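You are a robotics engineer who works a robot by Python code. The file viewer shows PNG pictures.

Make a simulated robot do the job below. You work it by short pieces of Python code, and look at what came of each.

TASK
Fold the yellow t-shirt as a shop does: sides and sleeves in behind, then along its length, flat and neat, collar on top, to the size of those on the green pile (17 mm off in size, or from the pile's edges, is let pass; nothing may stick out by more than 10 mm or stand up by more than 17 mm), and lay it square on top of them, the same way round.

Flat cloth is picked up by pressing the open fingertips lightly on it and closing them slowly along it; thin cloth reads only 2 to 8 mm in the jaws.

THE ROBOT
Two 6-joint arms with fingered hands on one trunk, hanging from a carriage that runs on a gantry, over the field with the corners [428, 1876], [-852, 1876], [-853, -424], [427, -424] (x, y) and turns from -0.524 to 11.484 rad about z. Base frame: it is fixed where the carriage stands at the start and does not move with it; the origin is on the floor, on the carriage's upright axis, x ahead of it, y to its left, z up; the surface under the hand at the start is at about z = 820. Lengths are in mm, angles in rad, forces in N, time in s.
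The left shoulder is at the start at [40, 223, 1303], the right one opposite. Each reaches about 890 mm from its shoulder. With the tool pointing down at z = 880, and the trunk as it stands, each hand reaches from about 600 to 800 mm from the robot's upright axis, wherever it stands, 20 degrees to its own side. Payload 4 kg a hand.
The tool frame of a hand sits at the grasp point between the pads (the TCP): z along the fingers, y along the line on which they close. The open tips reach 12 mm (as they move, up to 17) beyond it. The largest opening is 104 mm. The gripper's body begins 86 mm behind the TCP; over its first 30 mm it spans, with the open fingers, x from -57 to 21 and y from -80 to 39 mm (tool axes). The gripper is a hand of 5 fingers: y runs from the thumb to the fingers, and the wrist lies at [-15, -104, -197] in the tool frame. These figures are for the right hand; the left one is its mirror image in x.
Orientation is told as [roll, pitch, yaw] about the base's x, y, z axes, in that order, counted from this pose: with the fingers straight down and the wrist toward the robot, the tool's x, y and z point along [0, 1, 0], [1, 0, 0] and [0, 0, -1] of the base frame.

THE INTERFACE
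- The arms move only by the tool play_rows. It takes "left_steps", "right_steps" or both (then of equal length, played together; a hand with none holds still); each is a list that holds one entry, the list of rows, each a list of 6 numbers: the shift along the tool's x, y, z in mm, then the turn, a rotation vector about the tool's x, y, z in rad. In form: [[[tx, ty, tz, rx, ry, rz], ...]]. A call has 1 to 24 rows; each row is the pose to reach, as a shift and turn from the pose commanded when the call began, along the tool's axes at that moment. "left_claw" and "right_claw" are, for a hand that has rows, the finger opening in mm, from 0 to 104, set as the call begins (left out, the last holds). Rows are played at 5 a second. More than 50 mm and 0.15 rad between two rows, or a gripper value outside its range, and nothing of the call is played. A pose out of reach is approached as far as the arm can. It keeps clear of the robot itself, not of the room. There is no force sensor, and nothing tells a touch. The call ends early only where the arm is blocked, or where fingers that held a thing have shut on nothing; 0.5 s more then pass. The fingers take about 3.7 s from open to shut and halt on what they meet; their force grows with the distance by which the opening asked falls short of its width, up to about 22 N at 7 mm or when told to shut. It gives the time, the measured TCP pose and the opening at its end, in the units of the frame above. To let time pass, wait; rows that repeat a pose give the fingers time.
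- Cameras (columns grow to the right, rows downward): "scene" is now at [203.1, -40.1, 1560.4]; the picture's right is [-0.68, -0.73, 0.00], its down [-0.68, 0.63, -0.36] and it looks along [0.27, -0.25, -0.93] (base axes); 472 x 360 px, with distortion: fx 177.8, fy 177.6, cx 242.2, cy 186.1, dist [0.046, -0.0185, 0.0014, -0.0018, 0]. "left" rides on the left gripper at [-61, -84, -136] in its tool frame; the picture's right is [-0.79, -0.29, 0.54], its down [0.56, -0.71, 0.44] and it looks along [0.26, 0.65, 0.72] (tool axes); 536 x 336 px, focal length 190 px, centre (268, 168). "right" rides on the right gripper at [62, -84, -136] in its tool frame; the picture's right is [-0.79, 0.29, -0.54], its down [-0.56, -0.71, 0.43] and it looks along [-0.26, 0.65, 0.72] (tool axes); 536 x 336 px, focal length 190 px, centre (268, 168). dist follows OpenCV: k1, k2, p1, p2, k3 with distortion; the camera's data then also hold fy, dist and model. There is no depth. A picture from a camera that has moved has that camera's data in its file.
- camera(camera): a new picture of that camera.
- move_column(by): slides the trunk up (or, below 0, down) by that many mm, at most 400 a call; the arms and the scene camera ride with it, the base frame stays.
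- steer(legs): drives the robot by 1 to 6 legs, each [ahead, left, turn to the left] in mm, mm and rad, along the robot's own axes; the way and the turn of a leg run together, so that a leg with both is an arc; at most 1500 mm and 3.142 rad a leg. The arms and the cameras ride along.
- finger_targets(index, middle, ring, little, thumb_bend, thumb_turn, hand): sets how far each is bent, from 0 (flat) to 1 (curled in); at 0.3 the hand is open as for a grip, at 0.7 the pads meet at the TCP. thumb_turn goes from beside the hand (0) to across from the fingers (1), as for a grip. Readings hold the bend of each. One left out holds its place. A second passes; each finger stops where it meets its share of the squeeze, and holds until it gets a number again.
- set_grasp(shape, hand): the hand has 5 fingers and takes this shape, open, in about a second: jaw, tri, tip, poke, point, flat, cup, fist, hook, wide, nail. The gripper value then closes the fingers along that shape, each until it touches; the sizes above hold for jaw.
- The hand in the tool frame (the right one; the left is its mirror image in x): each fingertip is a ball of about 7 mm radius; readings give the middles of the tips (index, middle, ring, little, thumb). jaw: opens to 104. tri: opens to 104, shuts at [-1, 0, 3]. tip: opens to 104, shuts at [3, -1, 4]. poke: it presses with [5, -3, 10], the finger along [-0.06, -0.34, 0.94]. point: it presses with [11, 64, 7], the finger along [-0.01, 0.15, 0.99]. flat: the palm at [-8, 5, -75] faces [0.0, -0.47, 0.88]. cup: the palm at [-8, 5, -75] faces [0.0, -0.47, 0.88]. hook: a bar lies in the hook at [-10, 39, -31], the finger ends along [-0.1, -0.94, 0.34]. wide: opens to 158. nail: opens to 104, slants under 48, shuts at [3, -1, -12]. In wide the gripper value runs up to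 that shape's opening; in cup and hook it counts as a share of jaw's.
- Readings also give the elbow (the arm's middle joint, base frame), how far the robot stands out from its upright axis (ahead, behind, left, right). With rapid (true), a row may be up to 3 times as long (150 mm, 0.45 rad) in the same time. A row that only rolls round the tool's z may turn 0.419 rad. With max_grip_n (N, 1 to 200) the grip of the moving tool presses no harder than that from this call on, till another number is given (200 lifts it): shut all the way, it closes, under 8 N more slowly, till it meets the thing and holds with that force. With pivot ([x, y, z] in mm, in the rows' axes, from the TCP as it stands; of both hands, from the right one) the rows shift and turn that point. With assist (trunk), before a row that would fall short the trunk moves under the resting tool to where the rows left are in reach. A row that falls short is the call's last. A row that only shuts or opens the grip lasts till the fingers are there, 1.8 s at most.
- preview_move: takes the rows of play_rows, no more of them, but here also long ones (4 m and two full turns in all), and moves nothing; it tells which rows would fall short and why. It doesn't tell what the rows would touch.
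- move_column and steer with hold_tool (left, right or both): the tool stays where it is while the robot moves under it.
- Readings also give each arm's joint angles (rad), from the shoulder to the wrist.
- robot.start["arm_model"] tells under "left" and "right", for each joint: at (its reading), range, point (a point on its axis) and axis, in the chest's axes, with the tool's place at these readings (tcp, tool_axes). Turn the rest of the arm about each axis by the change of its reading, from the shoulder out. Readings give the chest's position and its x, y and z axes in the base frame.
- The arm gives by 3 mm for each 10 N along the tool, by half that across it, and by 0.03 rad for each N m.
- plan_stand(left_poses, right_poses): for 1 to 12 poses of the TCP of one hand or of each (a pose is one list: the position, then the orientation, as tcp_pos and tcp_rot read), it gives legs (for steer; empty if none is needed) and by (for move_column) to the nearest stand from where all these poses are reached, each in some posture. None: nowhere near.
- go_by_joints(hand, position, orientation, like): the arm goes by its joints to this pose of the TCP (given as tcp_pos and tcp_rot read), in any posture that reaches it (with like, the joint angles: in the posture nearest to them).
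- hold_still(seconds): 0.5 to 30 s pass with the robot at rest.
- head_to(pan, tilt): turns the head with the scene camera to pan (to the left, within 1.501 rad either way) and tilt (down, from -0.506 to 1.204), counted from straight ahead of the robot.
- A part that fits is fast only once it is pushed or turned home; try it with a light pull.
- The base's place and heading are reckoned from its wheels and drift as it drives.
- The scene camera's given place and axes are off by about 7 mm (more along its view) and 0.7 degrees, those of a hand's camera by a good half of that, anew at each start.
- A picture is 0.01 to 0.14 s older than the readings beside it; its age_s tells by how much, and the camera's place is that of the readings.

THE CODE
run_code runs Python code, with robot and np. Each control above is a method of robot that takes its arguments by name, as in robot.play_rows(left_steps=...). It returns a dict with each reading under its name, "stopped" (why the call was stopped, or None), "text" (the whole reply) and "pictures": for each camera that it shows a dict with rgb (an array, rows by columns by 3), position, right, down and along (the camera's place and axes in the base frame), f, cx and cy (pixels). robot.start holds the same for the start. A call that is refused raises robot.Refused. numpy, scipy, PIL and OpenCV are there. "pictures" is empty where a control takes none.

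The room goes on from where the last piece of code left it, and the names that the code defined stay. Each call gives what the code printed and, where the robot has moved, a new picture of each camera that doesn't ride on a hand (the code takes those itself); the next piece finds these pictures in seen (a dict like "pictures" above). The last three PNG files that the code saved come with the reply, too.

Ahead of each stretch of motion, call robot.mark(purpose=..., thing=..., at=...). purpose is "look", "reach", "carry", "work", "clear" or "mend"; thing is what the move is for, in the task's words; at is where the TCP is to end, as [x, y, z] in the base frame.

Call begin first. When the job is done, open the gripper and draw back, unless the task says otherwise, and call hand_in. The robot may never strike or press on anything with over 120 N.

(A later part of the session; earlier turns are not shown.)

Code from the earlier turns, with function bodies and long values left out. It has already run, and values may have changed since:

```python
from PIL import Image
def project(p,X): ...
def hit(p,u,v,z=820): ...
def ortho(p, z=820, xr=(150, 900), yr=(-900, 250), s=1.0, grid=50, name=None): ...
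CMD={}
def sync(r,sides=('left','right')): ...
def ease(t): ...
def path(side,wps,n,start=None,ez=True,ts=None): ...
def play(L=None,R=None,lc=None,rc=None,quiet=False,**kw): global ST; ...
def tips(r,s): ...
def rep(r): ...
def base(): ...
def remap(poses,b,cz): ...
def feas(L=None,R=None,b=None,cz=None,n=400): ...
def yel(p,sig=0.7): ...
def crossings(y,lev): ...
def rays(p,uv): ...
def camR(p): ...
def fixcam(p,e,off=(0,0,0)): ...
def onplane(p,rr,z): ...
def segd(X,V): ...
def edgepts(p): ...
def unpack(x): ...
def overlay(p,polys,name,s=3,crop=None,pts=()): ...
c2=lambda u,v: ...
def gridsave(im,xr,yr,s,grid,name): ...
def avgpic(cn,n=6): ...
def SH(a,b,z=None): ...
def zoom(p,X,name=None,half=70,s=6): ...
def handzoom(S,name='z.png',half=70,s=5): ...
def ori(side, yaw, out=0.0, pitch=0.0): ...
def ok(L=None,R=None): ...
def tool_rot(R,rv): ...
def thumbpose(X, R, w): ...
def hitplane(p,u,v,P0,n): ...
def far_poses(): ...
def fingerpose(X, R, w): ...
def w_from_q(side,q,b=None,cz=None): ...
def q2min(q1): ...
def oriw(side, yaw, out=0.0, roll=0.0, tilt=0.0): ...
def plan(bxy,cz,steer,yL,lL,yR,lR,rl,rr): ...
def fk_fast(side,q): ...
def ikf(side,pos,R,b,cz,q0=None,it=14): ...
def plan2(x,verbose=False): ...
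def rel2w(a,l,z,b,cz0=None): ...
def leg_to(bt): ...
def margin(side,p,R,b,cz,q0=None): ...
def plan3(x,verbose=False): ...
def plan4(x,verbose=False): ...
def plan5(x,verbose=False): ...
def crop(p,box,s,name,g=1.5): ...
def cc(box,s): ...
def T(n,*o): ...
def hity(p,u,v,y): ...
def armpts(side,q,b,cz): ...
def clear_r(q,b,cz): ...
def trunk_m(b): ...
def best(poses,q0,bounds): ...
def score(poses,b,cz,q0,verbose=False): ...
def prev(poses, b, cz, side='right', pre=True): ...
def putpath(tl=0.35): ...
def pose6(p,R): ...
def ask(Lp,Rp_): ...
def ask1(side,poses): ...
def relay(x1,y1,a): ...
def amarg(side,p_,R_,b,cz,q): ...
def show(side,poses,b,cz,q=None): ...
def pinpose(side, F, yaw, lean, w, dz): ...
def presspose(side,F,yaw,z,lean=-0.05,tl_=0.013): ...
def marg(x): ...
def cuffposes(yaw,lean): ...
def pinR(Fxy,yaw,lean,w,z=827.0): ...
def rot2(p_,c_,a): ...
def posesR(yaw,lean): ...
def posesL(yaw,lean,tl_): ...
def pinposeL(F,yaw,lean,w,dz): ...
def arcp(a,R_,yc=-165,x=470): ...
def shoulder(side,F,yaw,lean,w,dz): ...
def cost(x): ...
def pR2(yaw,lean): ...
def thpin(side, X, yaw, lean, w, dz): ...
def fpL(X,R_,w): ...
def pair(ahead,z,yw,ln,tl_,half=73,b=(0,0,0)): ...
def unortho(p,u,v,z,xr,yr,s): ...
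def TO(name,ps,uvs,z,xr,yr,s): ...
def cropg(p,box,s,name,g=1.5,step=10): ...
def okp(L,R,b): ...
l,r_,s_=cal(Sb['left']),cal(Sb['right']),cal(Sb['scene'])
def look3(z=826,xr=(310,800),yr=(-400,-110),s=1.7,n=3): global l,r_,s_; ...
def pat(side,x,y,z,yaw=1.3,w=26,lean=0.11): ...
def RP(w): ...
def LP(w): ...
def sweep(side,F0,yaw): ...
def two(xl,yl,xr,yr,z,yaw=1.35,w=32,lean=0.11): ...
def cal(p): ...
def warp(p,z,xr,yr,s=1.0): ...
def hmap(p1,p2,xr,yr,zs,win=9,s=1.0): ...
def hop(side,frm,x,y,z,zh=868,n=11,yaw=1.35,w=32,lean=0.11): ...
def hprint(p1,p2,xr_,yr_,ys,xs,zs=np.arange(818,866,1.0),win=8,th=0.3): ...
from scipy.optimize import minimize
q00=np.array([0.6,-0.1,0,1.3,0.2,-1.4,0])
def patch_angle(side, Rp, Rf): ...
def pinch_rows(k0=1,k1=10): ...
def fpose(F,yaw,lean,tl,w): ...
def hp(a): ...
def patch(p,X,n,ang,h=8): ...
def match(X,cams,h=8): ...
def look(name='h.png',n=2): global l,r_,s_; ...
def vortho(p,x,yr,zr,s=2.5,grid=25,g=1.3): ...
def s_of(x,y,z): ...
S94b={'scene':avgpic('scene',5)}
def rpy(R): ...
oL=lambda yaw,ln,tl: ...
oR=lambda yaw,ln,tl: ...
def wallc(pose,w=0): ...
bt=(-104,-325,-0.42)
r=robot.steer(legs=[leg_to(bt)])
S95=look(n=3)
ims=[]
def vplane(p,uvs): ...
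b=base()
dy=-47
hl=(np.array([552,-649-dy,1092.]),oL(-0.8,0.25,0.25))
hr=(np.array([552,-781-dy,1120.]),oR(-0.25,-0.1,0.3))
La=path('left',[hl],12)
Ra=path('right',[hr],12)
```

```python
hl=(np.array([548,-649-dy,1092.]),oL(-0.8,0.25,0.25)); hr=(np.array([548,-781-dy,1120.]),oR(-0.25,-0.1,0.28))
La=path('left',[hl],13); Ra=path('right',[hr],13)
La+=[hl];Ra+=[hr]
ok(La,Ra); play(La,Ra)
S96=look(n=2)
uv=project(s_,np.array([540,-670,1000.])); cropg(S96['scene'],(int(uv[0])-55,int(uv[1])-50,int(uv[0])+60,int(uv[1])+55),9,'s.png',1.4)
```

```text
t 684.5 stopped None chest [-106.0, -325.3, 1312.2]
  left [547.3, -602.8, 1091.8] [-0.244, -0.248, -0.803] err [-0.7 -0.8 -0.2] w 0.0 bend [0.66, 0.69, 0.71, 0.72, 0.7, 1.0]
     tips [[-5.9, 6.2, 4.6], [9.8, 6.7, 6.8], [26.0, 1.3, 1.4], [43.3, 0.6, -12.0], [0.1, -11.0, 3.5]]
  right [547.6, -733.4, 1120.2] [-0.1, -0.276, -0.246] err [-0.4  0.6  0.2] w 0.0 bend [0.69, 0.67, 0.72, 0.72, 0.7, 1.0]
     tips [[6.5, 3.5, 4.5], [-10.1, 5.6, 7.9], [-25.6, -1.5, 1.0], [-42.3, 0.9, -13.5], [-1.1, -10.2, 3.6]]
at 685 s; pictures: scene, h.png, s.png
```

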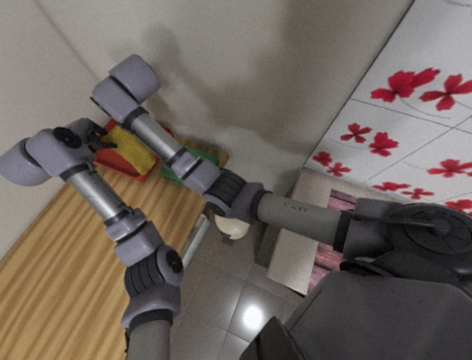

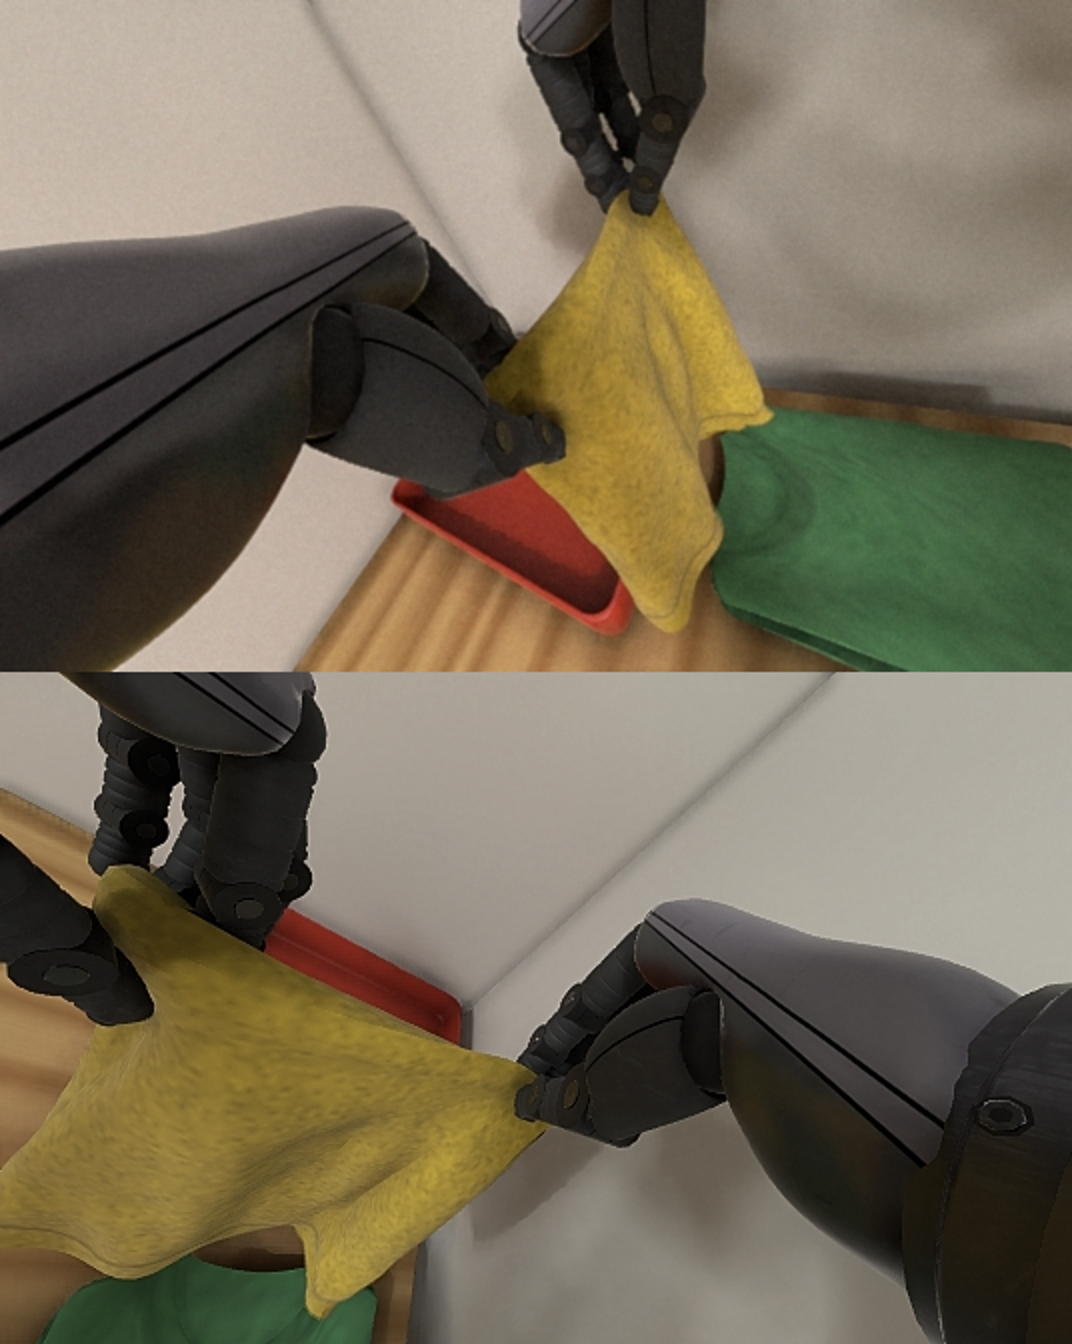

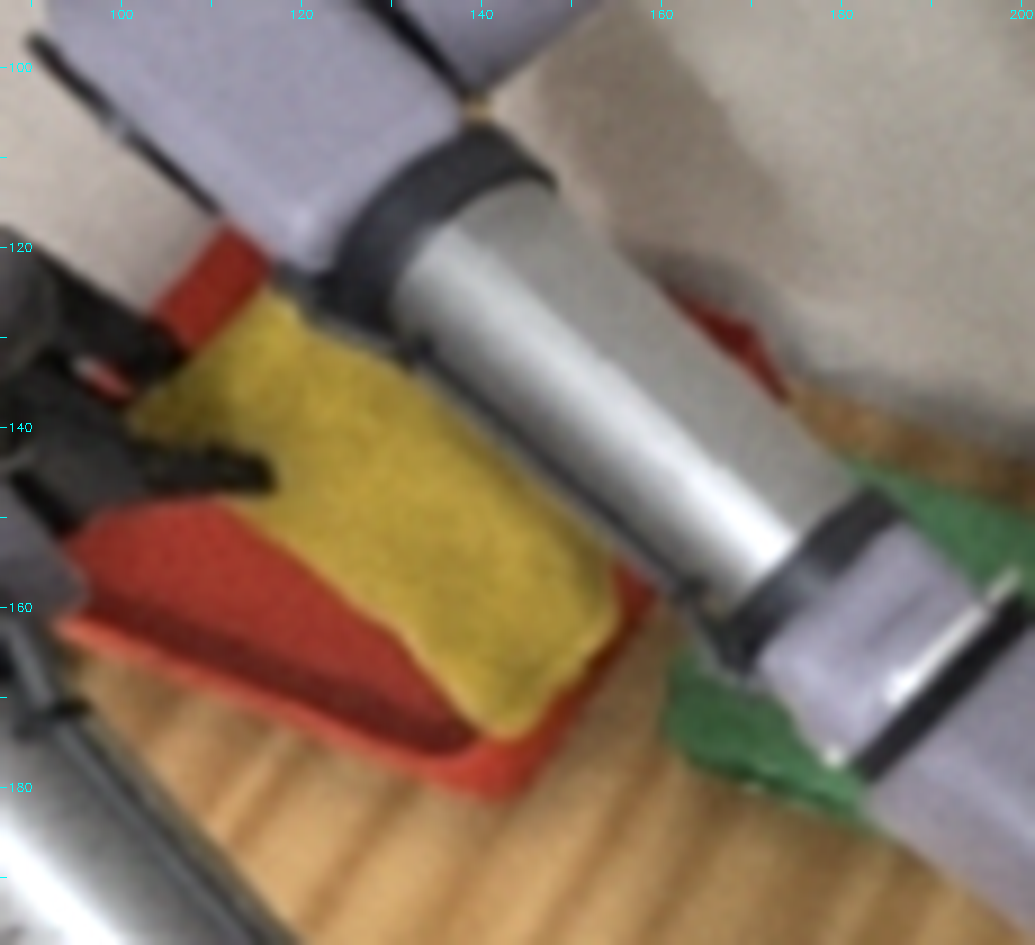

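```python
T('hemR',(l,385,207),(r_,159,322))
T('hemL',(l,335,315),(s_,143,174.5))
T('bulge',(l,361,262),(r_,67.5,303)); T('bulge',(l,361,262),(r_,67.5,303),(s_,155,160))
T('valley',(l,350,219),(r_,146.5,277))
print(np.round(l['position']),np.round(r_['position']))
ims=[]
for p in (l,r_):
    ortho(p,848,(290,620),(-880,-560),2.0,25,'/tmp/_t.png'); ims.append(np.array(Image.open('/tmp/_t.png')))
Image.fromarray(np.clip(np.hstack(ims)*1.4,0,255).astype(np.uint8)).save('o.png')
Image.fromarray(np.hstack([vortho(p,540,(-800,-540),(860,1150),2.0) for p in (l,r_,s_)])).save('v.png')
```

```text
hemR [ 486.5 -728.1  937.6] [[0.6, 0.1], [0.2, -0.8]]
hemL [ 515.3 -576.5  936.3] [[0.3, -0.8], [-0.2, 0.2]]
bulge [ 500.3 -641.   936.8] [[1.3, 0.5], [1.0, -2.0]]
bulge [ 498.5 -640.9  948.4] [[1.9, -2.9], [1.7, -2.3], [-0.4, 1.0]]
valley [ 530.6 -702.6  927.8] [[-0.1, -0.0], [-0.0, 0.1]]
[ 455. -542. 1203.] [ 450. -630. 1221.]
at 685 s; pictures: _t.png, o.png, v.png
```

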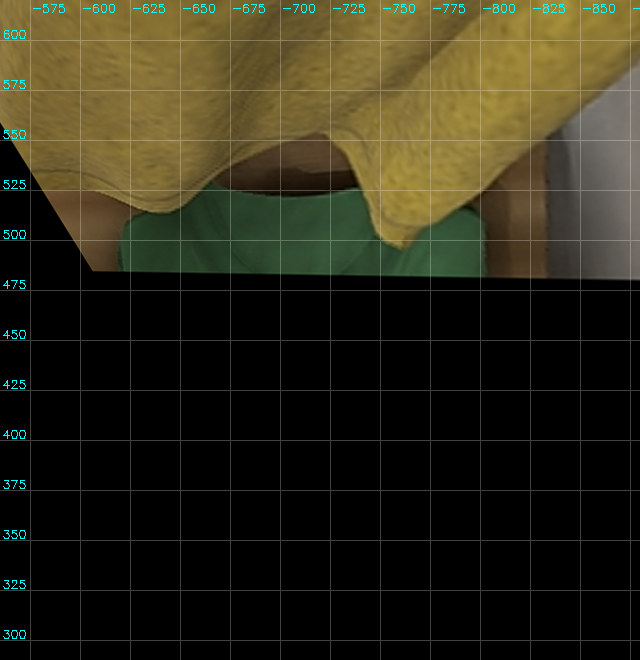

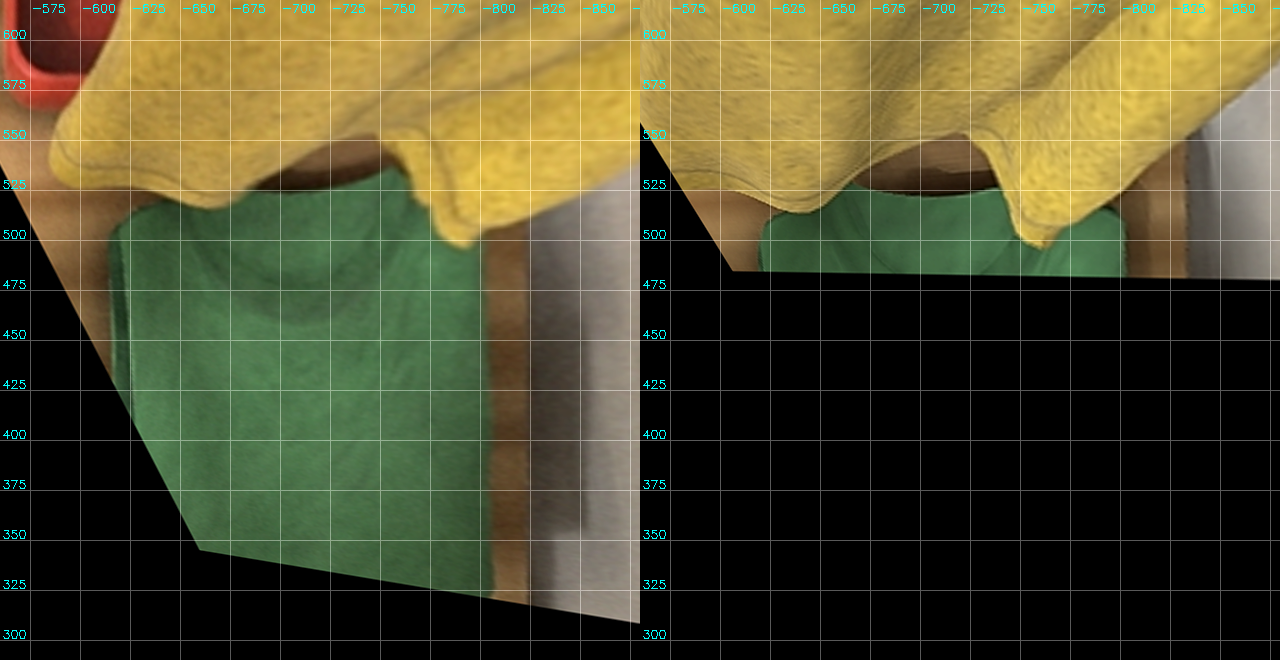

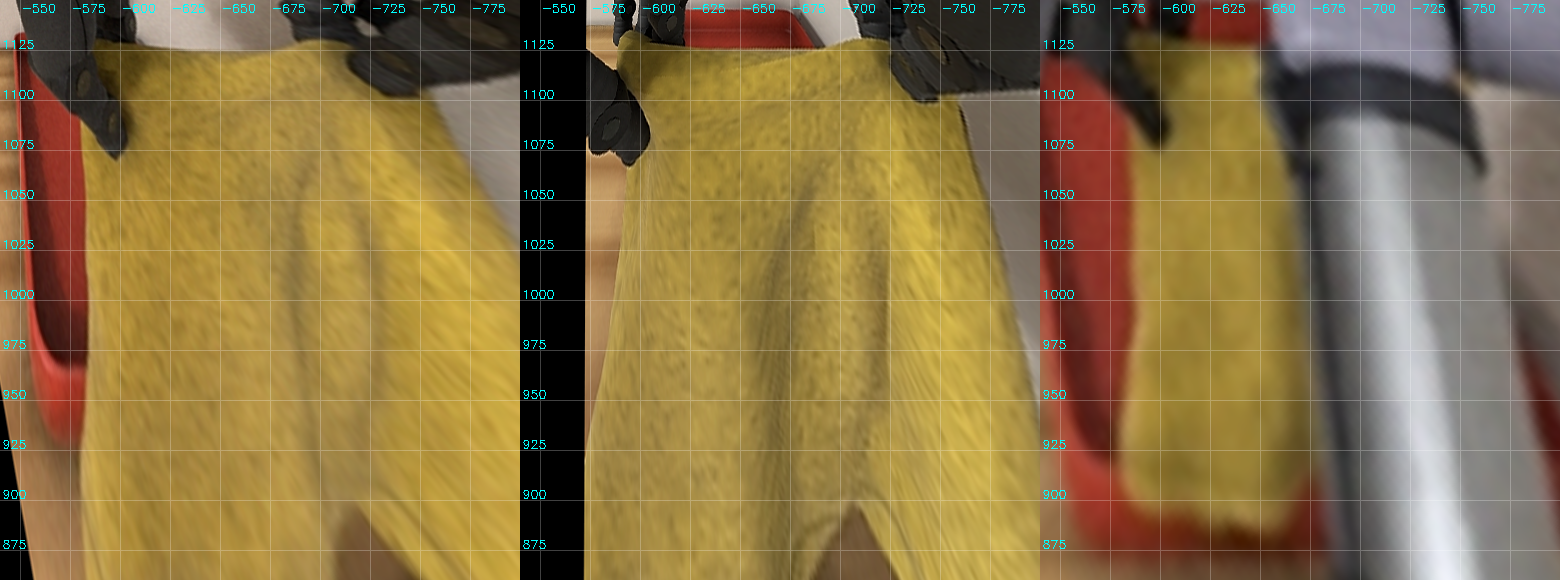

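```python
ZP=848.0
prof=np.array([[556,184,0],[500,183,0.1],[475,176,0.3],[440,154,0.55],[410,128,0.68],[380,98,0.78],[350,62,0.9],[333,38,1.15],[322,19,1.5]])
def layp(x):
    h=np.interp(-x,-prof[:,0],prof[:,1]); th=np.interp(-x,-prof[:,0],prof[:,2]); a=(556-x)/234
    yc=-712.5-4.5*a
    tl=0.28+0.07*a
    R_=(np.array([x,yc-66,ZP+h]),oR(-0.26,-0.08,tl))
    L_=(np.array([x+31*np.sin(th),yc+66,ZP+h-28*np.cos(th)+3*a*a]),oL(-0.8,0.25-0.03*a,tl-0.02))
    return L_,R_
def bestbase(ps,b0,cz=1312):
    def cost(v):
        b=(v[0],max(v[1],-415),v[2]/600)
        m=[]
        for L_,R_ in ps:
            m.append(amarg('left',*L_,b,cz,q00)[0]); m.append(amarg('right',*R_,b,cz,q00)[0])
        return -min(m)
    s=minimize(cost,[b0[0],b0[1],b0[2]*600],method='Nelder-Mead',options=dict(xatol=1,fatol=0.3,maxfev=120,initial_simplex=np.array([b0[0],b0[1],b0[2]*600])+np.r_[np.zeros((1,3)),20*np.eye(3)]))
    return (round(s.x[0]),round(max(s.x[1],-415)),round(s.x[2]/600,3)),round(-s.fun,1)
for xa,xb in [(556,530),(475,420),(420,370),(370,322),(475,400),(400,322)]:
    ps=[layp(xa),layp(xb)]
    b,m=bestbase(ps,((xa+xb)/2-655,-372,-0.43)); print(xa,xb,b,m,okp([p[0] for p in ps],[p[1] for p in ps],b)[:200])
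```

```text
556 530 (-166, -403, np.float64(-0.337)) 25.6 OK
475 420 (-253, -407, np.float64(-0.338)) 24.8 OK
420 370 (-289, -394, np.float64(-0.363)) 24.4 OK
370 322 (-309, -374, np.float64(-0.408)) 23.9 OK
475 400 (-252, -397, np.float64(-0.365)) 15.9 OK
400 322 (-307, -391, np.float64(-0.379)) 18.7 OK
at 686 s; pictures: scene
```

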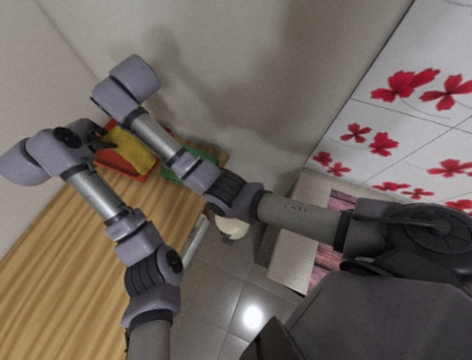

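```python
robot.mark(purpose='carry',thing='yellow t-shirt',at=[322,-783,867])
b=base(); bt=(b[0]+4,b[1]-44,b[2])
Ld,Rd=layp(556)
print(okp([Ld],[Rd],bt)); show('right',[Rd],bt,1312); show('left',[Ld],bt,1312); print(wallc(Rd))
r=robot.steer(legs=[leg_to(bt)]); ST=r; sync(r); print(base()); rep(r)
La=path('left',[(Ld[0]+[0,0,25],Ld[1]),Ld],12); Ra=path('right',[(Rd[0]+[0,0,25],Rd[1]),Rd],12)
ok(La,Ra); play(La,Ra)
S97=look(n=2)
uv=project(s_,np.array([540,-700,920.])); cropg(S97['scene'],(int(uv[0])-55,int(uv[1])-50,int(uv[0])+60,int(uv[1])+55),9,'s.png',1.4)
```

```text
OK
r [ 556. -778. 1032.] [ 0.86 -0.3   0.    1.02 -0.29 -0.96  0.  ] m 20 lim 0 elb [ 129. -607. 1120.] wr [ 406. -738. 1193.]
l [ 556. -646. 1004.] [ 0.76 -0.31  0.    1.19  0.21 -1.13 -0.22] m 13 lim 0 elb [ 209. -379. 1094.] wr [ 497. -495. 1158.]
24
(-103.2, -369.8, -0.427)
t 686.9 stopped None chest [-101.6, -368.7, 1312.2]
  left [552.1, -646.7, 1092.1] [-0.244, -0.248, -0.803] err [0. 0. 0.] w 0.0 bend [0.66, 0.69, 0.71, 0.72, 0.7, 1.0]
     tips [[-5.9, 6.2, 4.6], [9.8, 6.7, 6.8], [26.0, 1.3, 1.4], [43.3, 0.6, -12.0], [0.1, -11.0, 3.5]]
  right [551.9, -777.0, 1120.2] [-0.101, -0.278, -0.246] err [0. 0. 0.] w 0.0 bend [0.69, 0.67, 0.72, 0.72, 0.7, 1.0]
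     tips [[5.8, 4.9, 4.2], [-10.0, 7.4, 6.5], [-25.6, -1.5, 1.0], [-42.3, 0.9, -13.5], [-0.7, -9.3, 4.3]]
t 689.9 stopped None chest [-101.5, -368.8, 1312.2]
  left [555.8, -647.6, 1004.9] [-0.251, -0.264, -0.798] err [-0.2 -1.1  0.9] w 0.0 bend [0.66, 0.69, 0.71, 0.72, 0.7, 1.0]
     tips [[-5.9, 6.2, 4.6], [9.8, 6.7, 6.8], [26.0, 1.3, 1.4], [43.3, 0.6, -12.0], [0.1, -11.0, 3.5]]
  right [556.4, -777.3, 1032.6] [-0.082, -0.286, -0.257] err [0.4 1.2 0.6] w 0.0 bend [0.69, 0.67, 0.72, 0.72, 0.7, 1.0]
     tips [[5.8, 4.9, 4.2], [-10.0, 7.4, 6.5], [-25.6, -1.5, 1.0], [-42.3, 0.9, -13.5], [-0.7, -9.3, 4.3]]
at 690 s; pictures: scene, h.png, s.png
```

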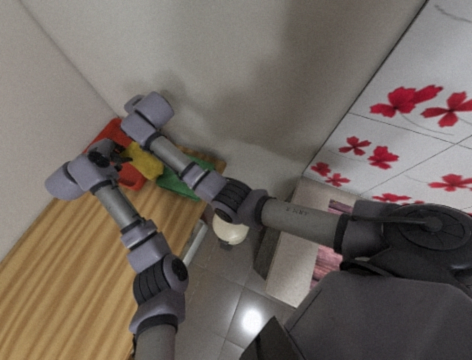

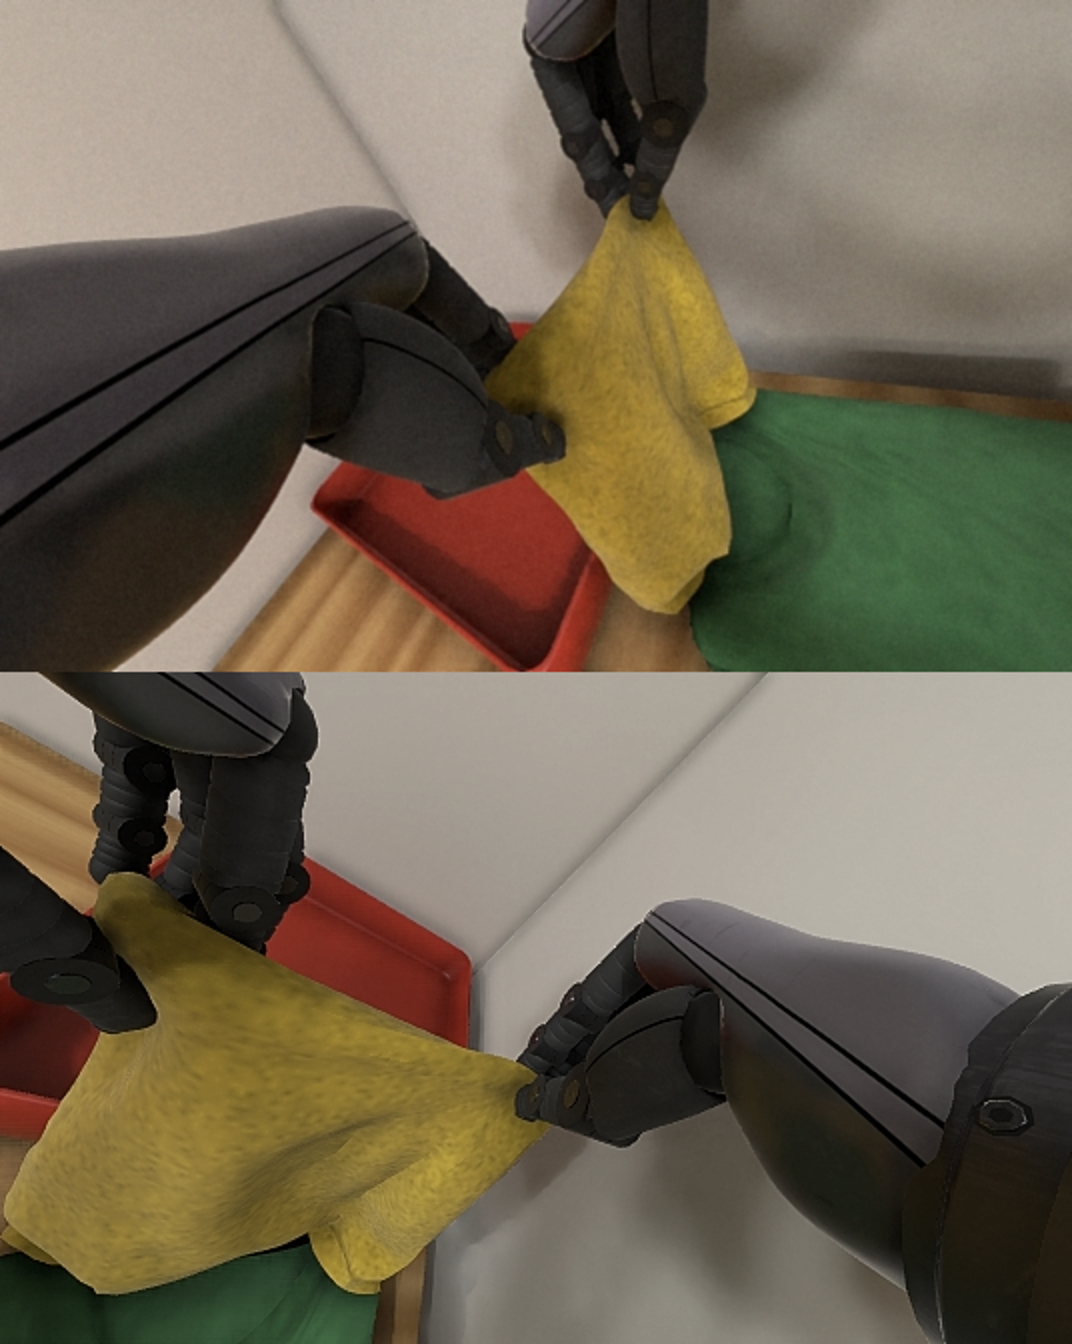

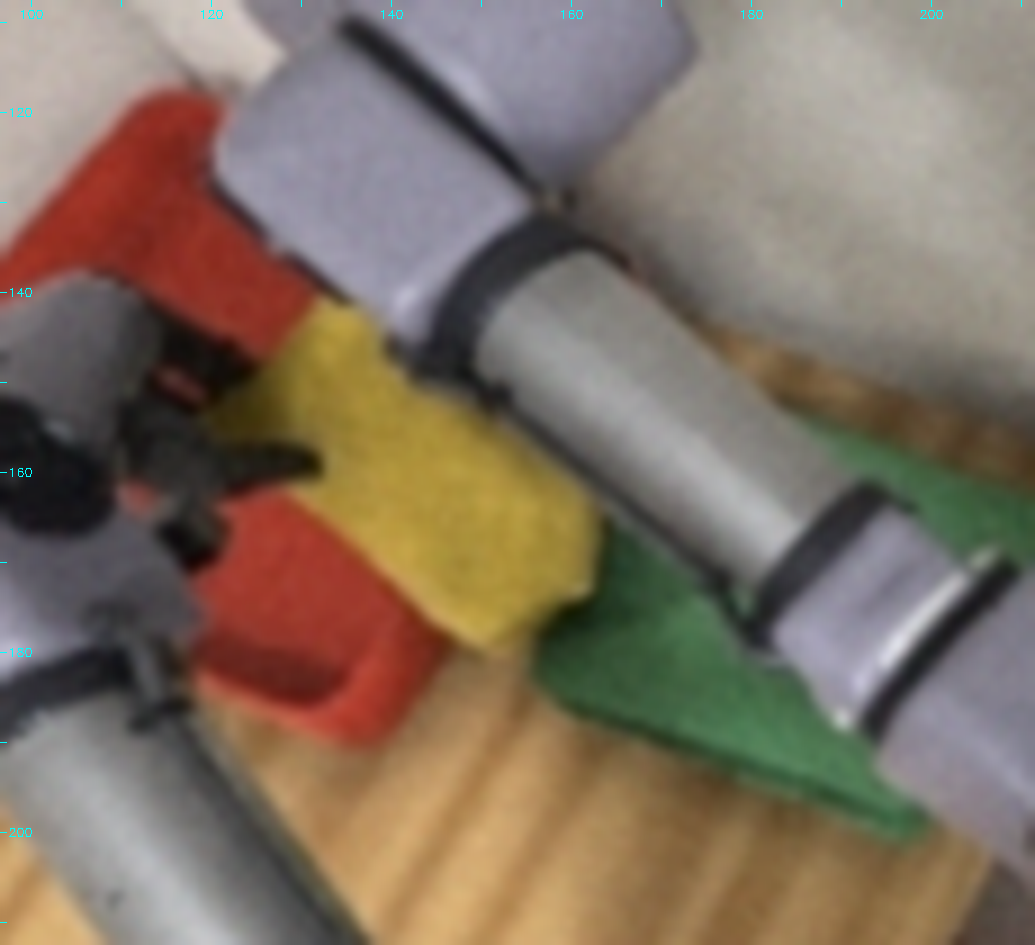

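```python
b=base(); bt=(b[0]-75,b[1]-2,-0.425)
r=robot.steer(legs=[leg_to(bt)]); ST=r; sync(r); print(base()); rep(r)
S98=look(n=2)
uv=project(s_,np.array([500,-700,920.])); cropg(S98['scene'],(int(uv[0])-55,int(uv[1])-50,int(uv[0])+60,int(uv[1])+55),9,'s.png',1.4)
ims=[]
for p in (l,r_,s_):
    ortho(p,852,(380,640),(-860,-560),1.8,25,'/tmp/_t.png'); ims.append(np.array(Image.open('/tmp/_t.png')))
Image.fromarray(np.clip(np.hstack(ims)*1.4,0,255).astype(np.uint8)).save('o.png')
```

```text
(-176.4, -368.8, -0.42)
t 691.5 stopped None chest [-176.4, -370.9, 1312.2]
  left [481.9, -648.9, 1004.0] [-0.251, -0.263, -0.796] err [0. 0. 0.] w 0.0 bend [0.66, 0.69, 0.71, 0.72, 0.7, 1.0]
     tips [[-5.9, 6.2, 4.6], [9.8, 6.7, 6.8], [26.0, 1.3, 1.4], [43.3, 0.6, -12.0], [0.1, -11.0, 3.5]]
  right [481.9, -778.4, 1032.0] [-0.082, -0.284, -0.255] err [0. 0. 0.] w 0.0 bend [0.69, 0.67, 0.72, 0.72, 0.7, 1.0]
     tips [[5.8, 4.9, 4.2], [-10.0, 7.4, 6.5], [-25.6, -1.5, 1.0], [-42.3, 0.9, -13.5], [-0.7, -9.3, 4.3]]
at 692 s; pictures: scene, s.png, _t.png, o.png
```

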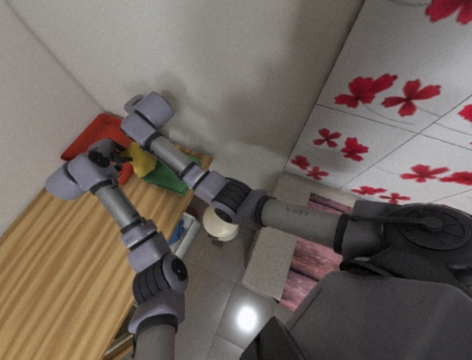

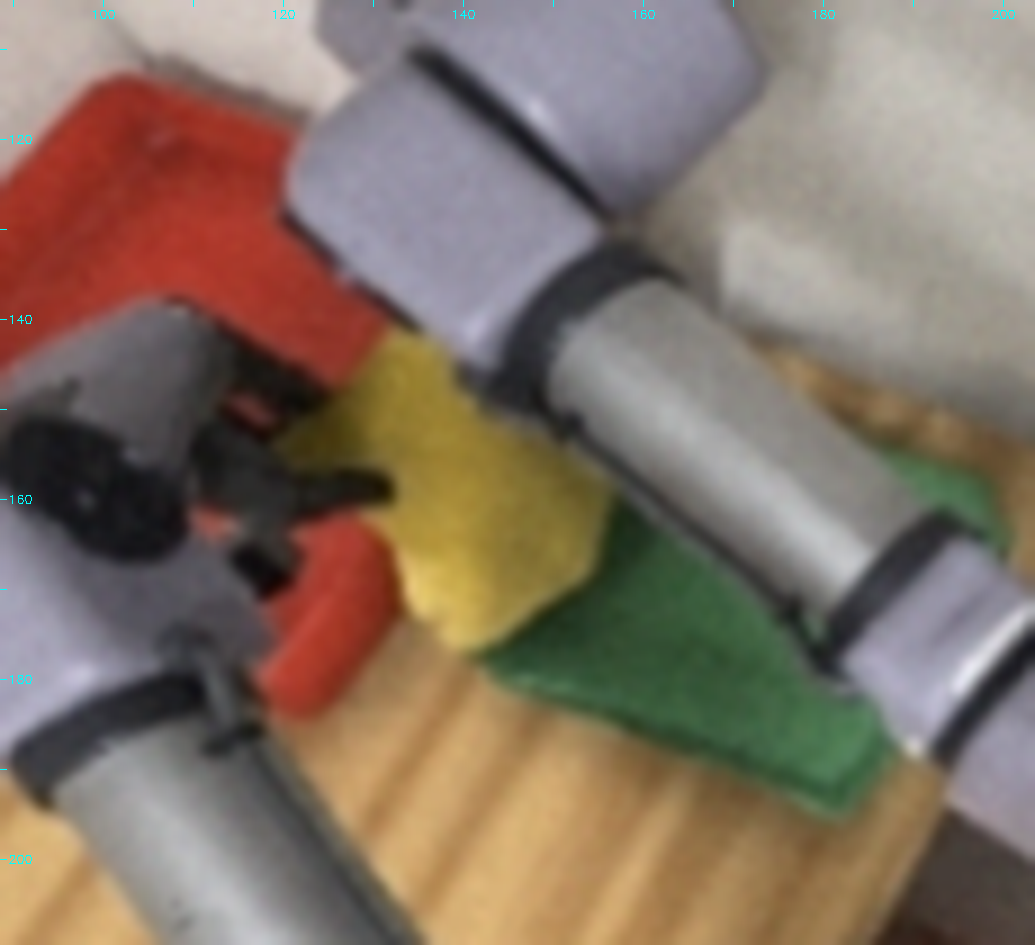

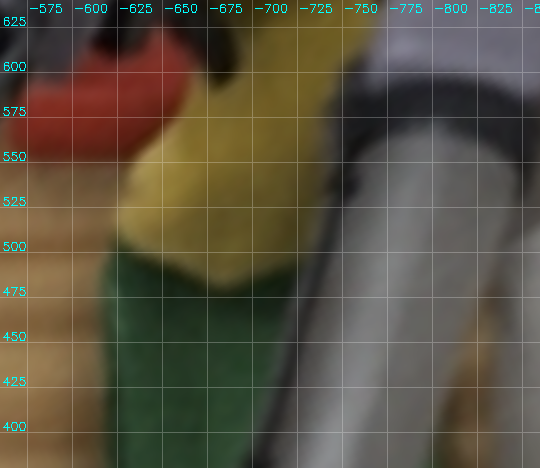

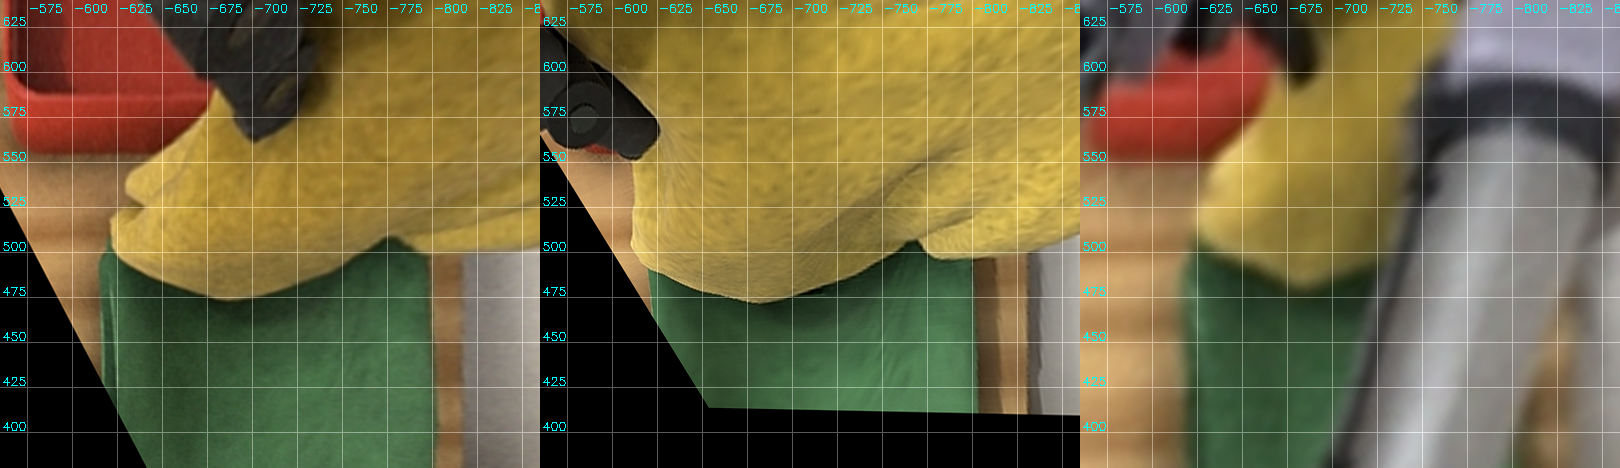

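```python
Image.fromarray(np.clip(np.vstack([S98['left']['rgb']*1.35,S98['right']['rgb']*1.2]),0,255).astype(np.uint8)).resize((1072,1344),Image.BICUBIC).save('h.png')
cropg(S98['left'],(240,170,380,320),7,'a.png',1.6)
```

```text
at 692 s; pictures: h.png, a.png
```

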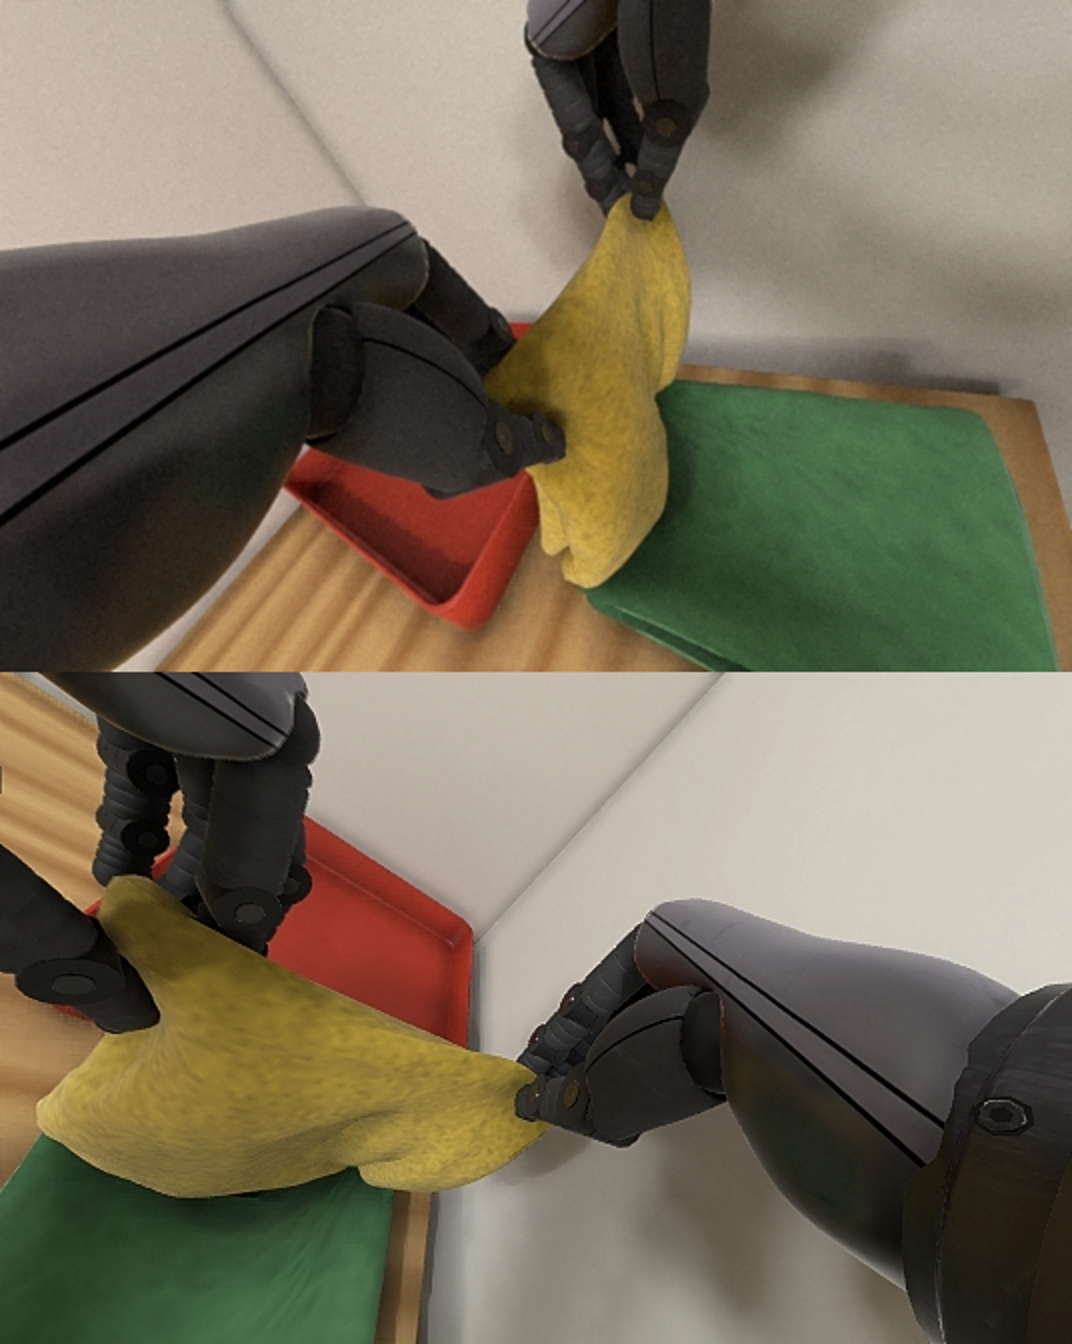

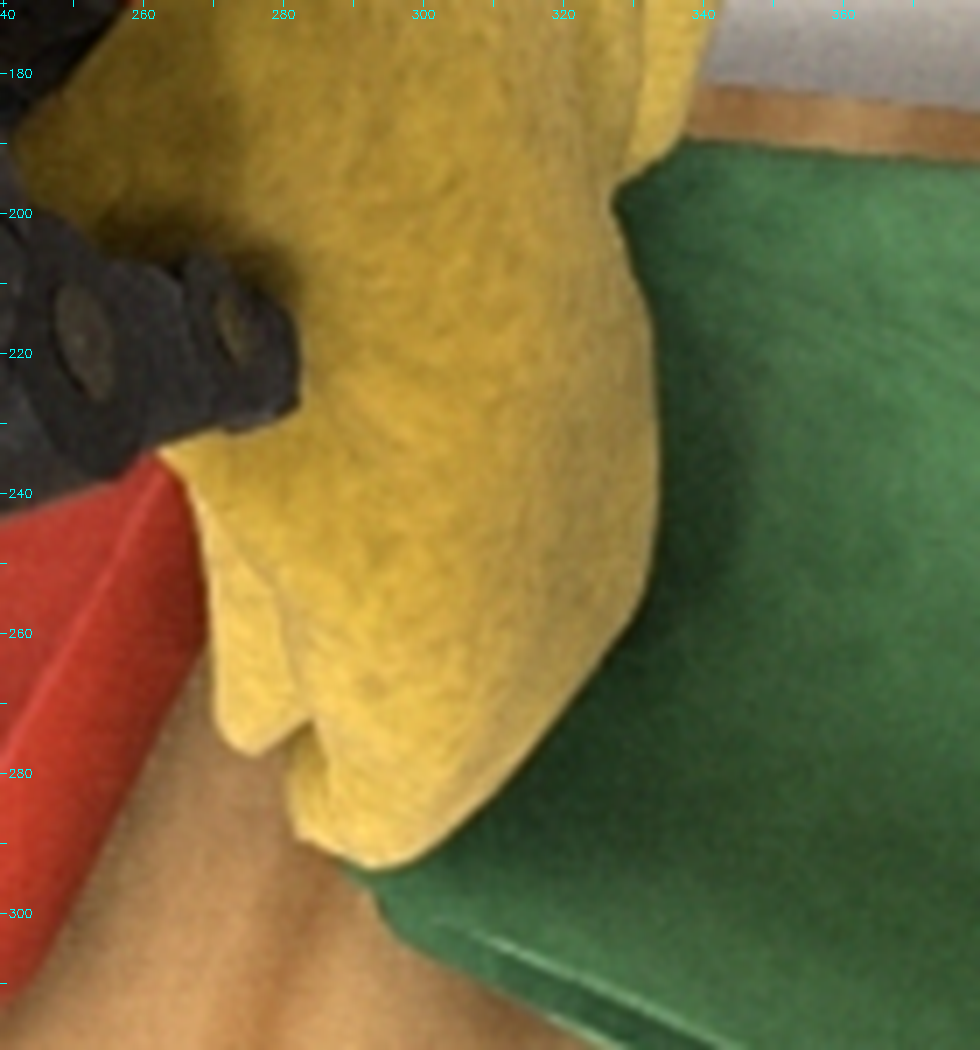

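```python
bt=(-247,-394,-0.372)
print(okp([CMD['left']],[CMD['right']],bt))
r=robot.steer(legs=[leg_to(bt)],hold_tool='both'); ST=r; sync(r); print(base()); rep(r)
wp=[layp(x) for x in (455,430,400)]
La=path('left',[w[0] for w in wp],13); Ra=path('right',[w[1] for w in wp],13)
ok(La,Ra); play(La,Ra)
S99=look(n=2)
ims=[]
for p in (l,r_,s_):
    ortho(p,860,(300,600),(-860,-560),1.8,25,'/tmp/_t.png'); ims.append(np.array(Image.open('/tmp/_t.png')))
Image.fromarray(np.clip(np.hstack(ims)*1.4,0,255).astype(np.uint8)).save('o.png')
```

```text
OK
(-246.3, -396.1, -0.37)
t 694.1 stopped None chest [-246.4, -396.5, 1312.2]
  left [482.5, -649.1, 1004.5] [-0.25, -0.264, -0.794] err [0. 0. 0.] w 0.0 bend [0.66, 0.69, 0.71, 0.72, 0.7, 1.0]
     tips [[-5.9, 6.2, 4.6], [9.8, 6.7, 6.8], [26.0, 1.3, 1.4], [43.3, 0.6, -12.0], [0.1, -11.0, 3.5]]
  right [483.5, -777.9, 1032.3] [-0.086, -0.284, -0.25] err [0. 0. 0.] w 0.0 bend [0.69, 0.67, 0.72, 0.72, 0.7, 1.0]
     tips [[5.8, 4.9, 4.2], [-10.0, 7.4, 6.5], [-25.6, -1.5, 1.0], [-42.3, 0.9, -13.5], [-0.7, -9.3, 4.3]]
t 697.2 stopped None chest [-246.5, -396.6, 1312.2]
  left [419.4, -650.5, 946.2] [-0.23, -0.304, -0.799] err [-0.9 -1.   0. ] w 0.0 bend [0.66, 0.69, 0.71, 0.72, 0.7, 1.0]
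     tips [[-5.9, 6.2, 4.6], [9.8, 6.7, 6.8], [26.0, 1.3, 1.4], [43.3, 0.6, -12.0], [0.1, -11.0, 3.5]]
  right [400.1, -781.1, 966.8] [-0.075, -0.33, -0.262] err [0.1 0.4 0.8] w 0.0 bend [0.69, 0.67, 0.72, 0.72, 0.7, 1.0]
     tips [[5.8, 4.9, 4.2], [-10.0, 7.4, 6.5], [-25.6, -1.5, 1.0], [-42.3, 0.9, -13.5], [-0.7, -9.3, 4.3]]
at 698 s; pictures: scene, h.png, _t.png, o.png
```

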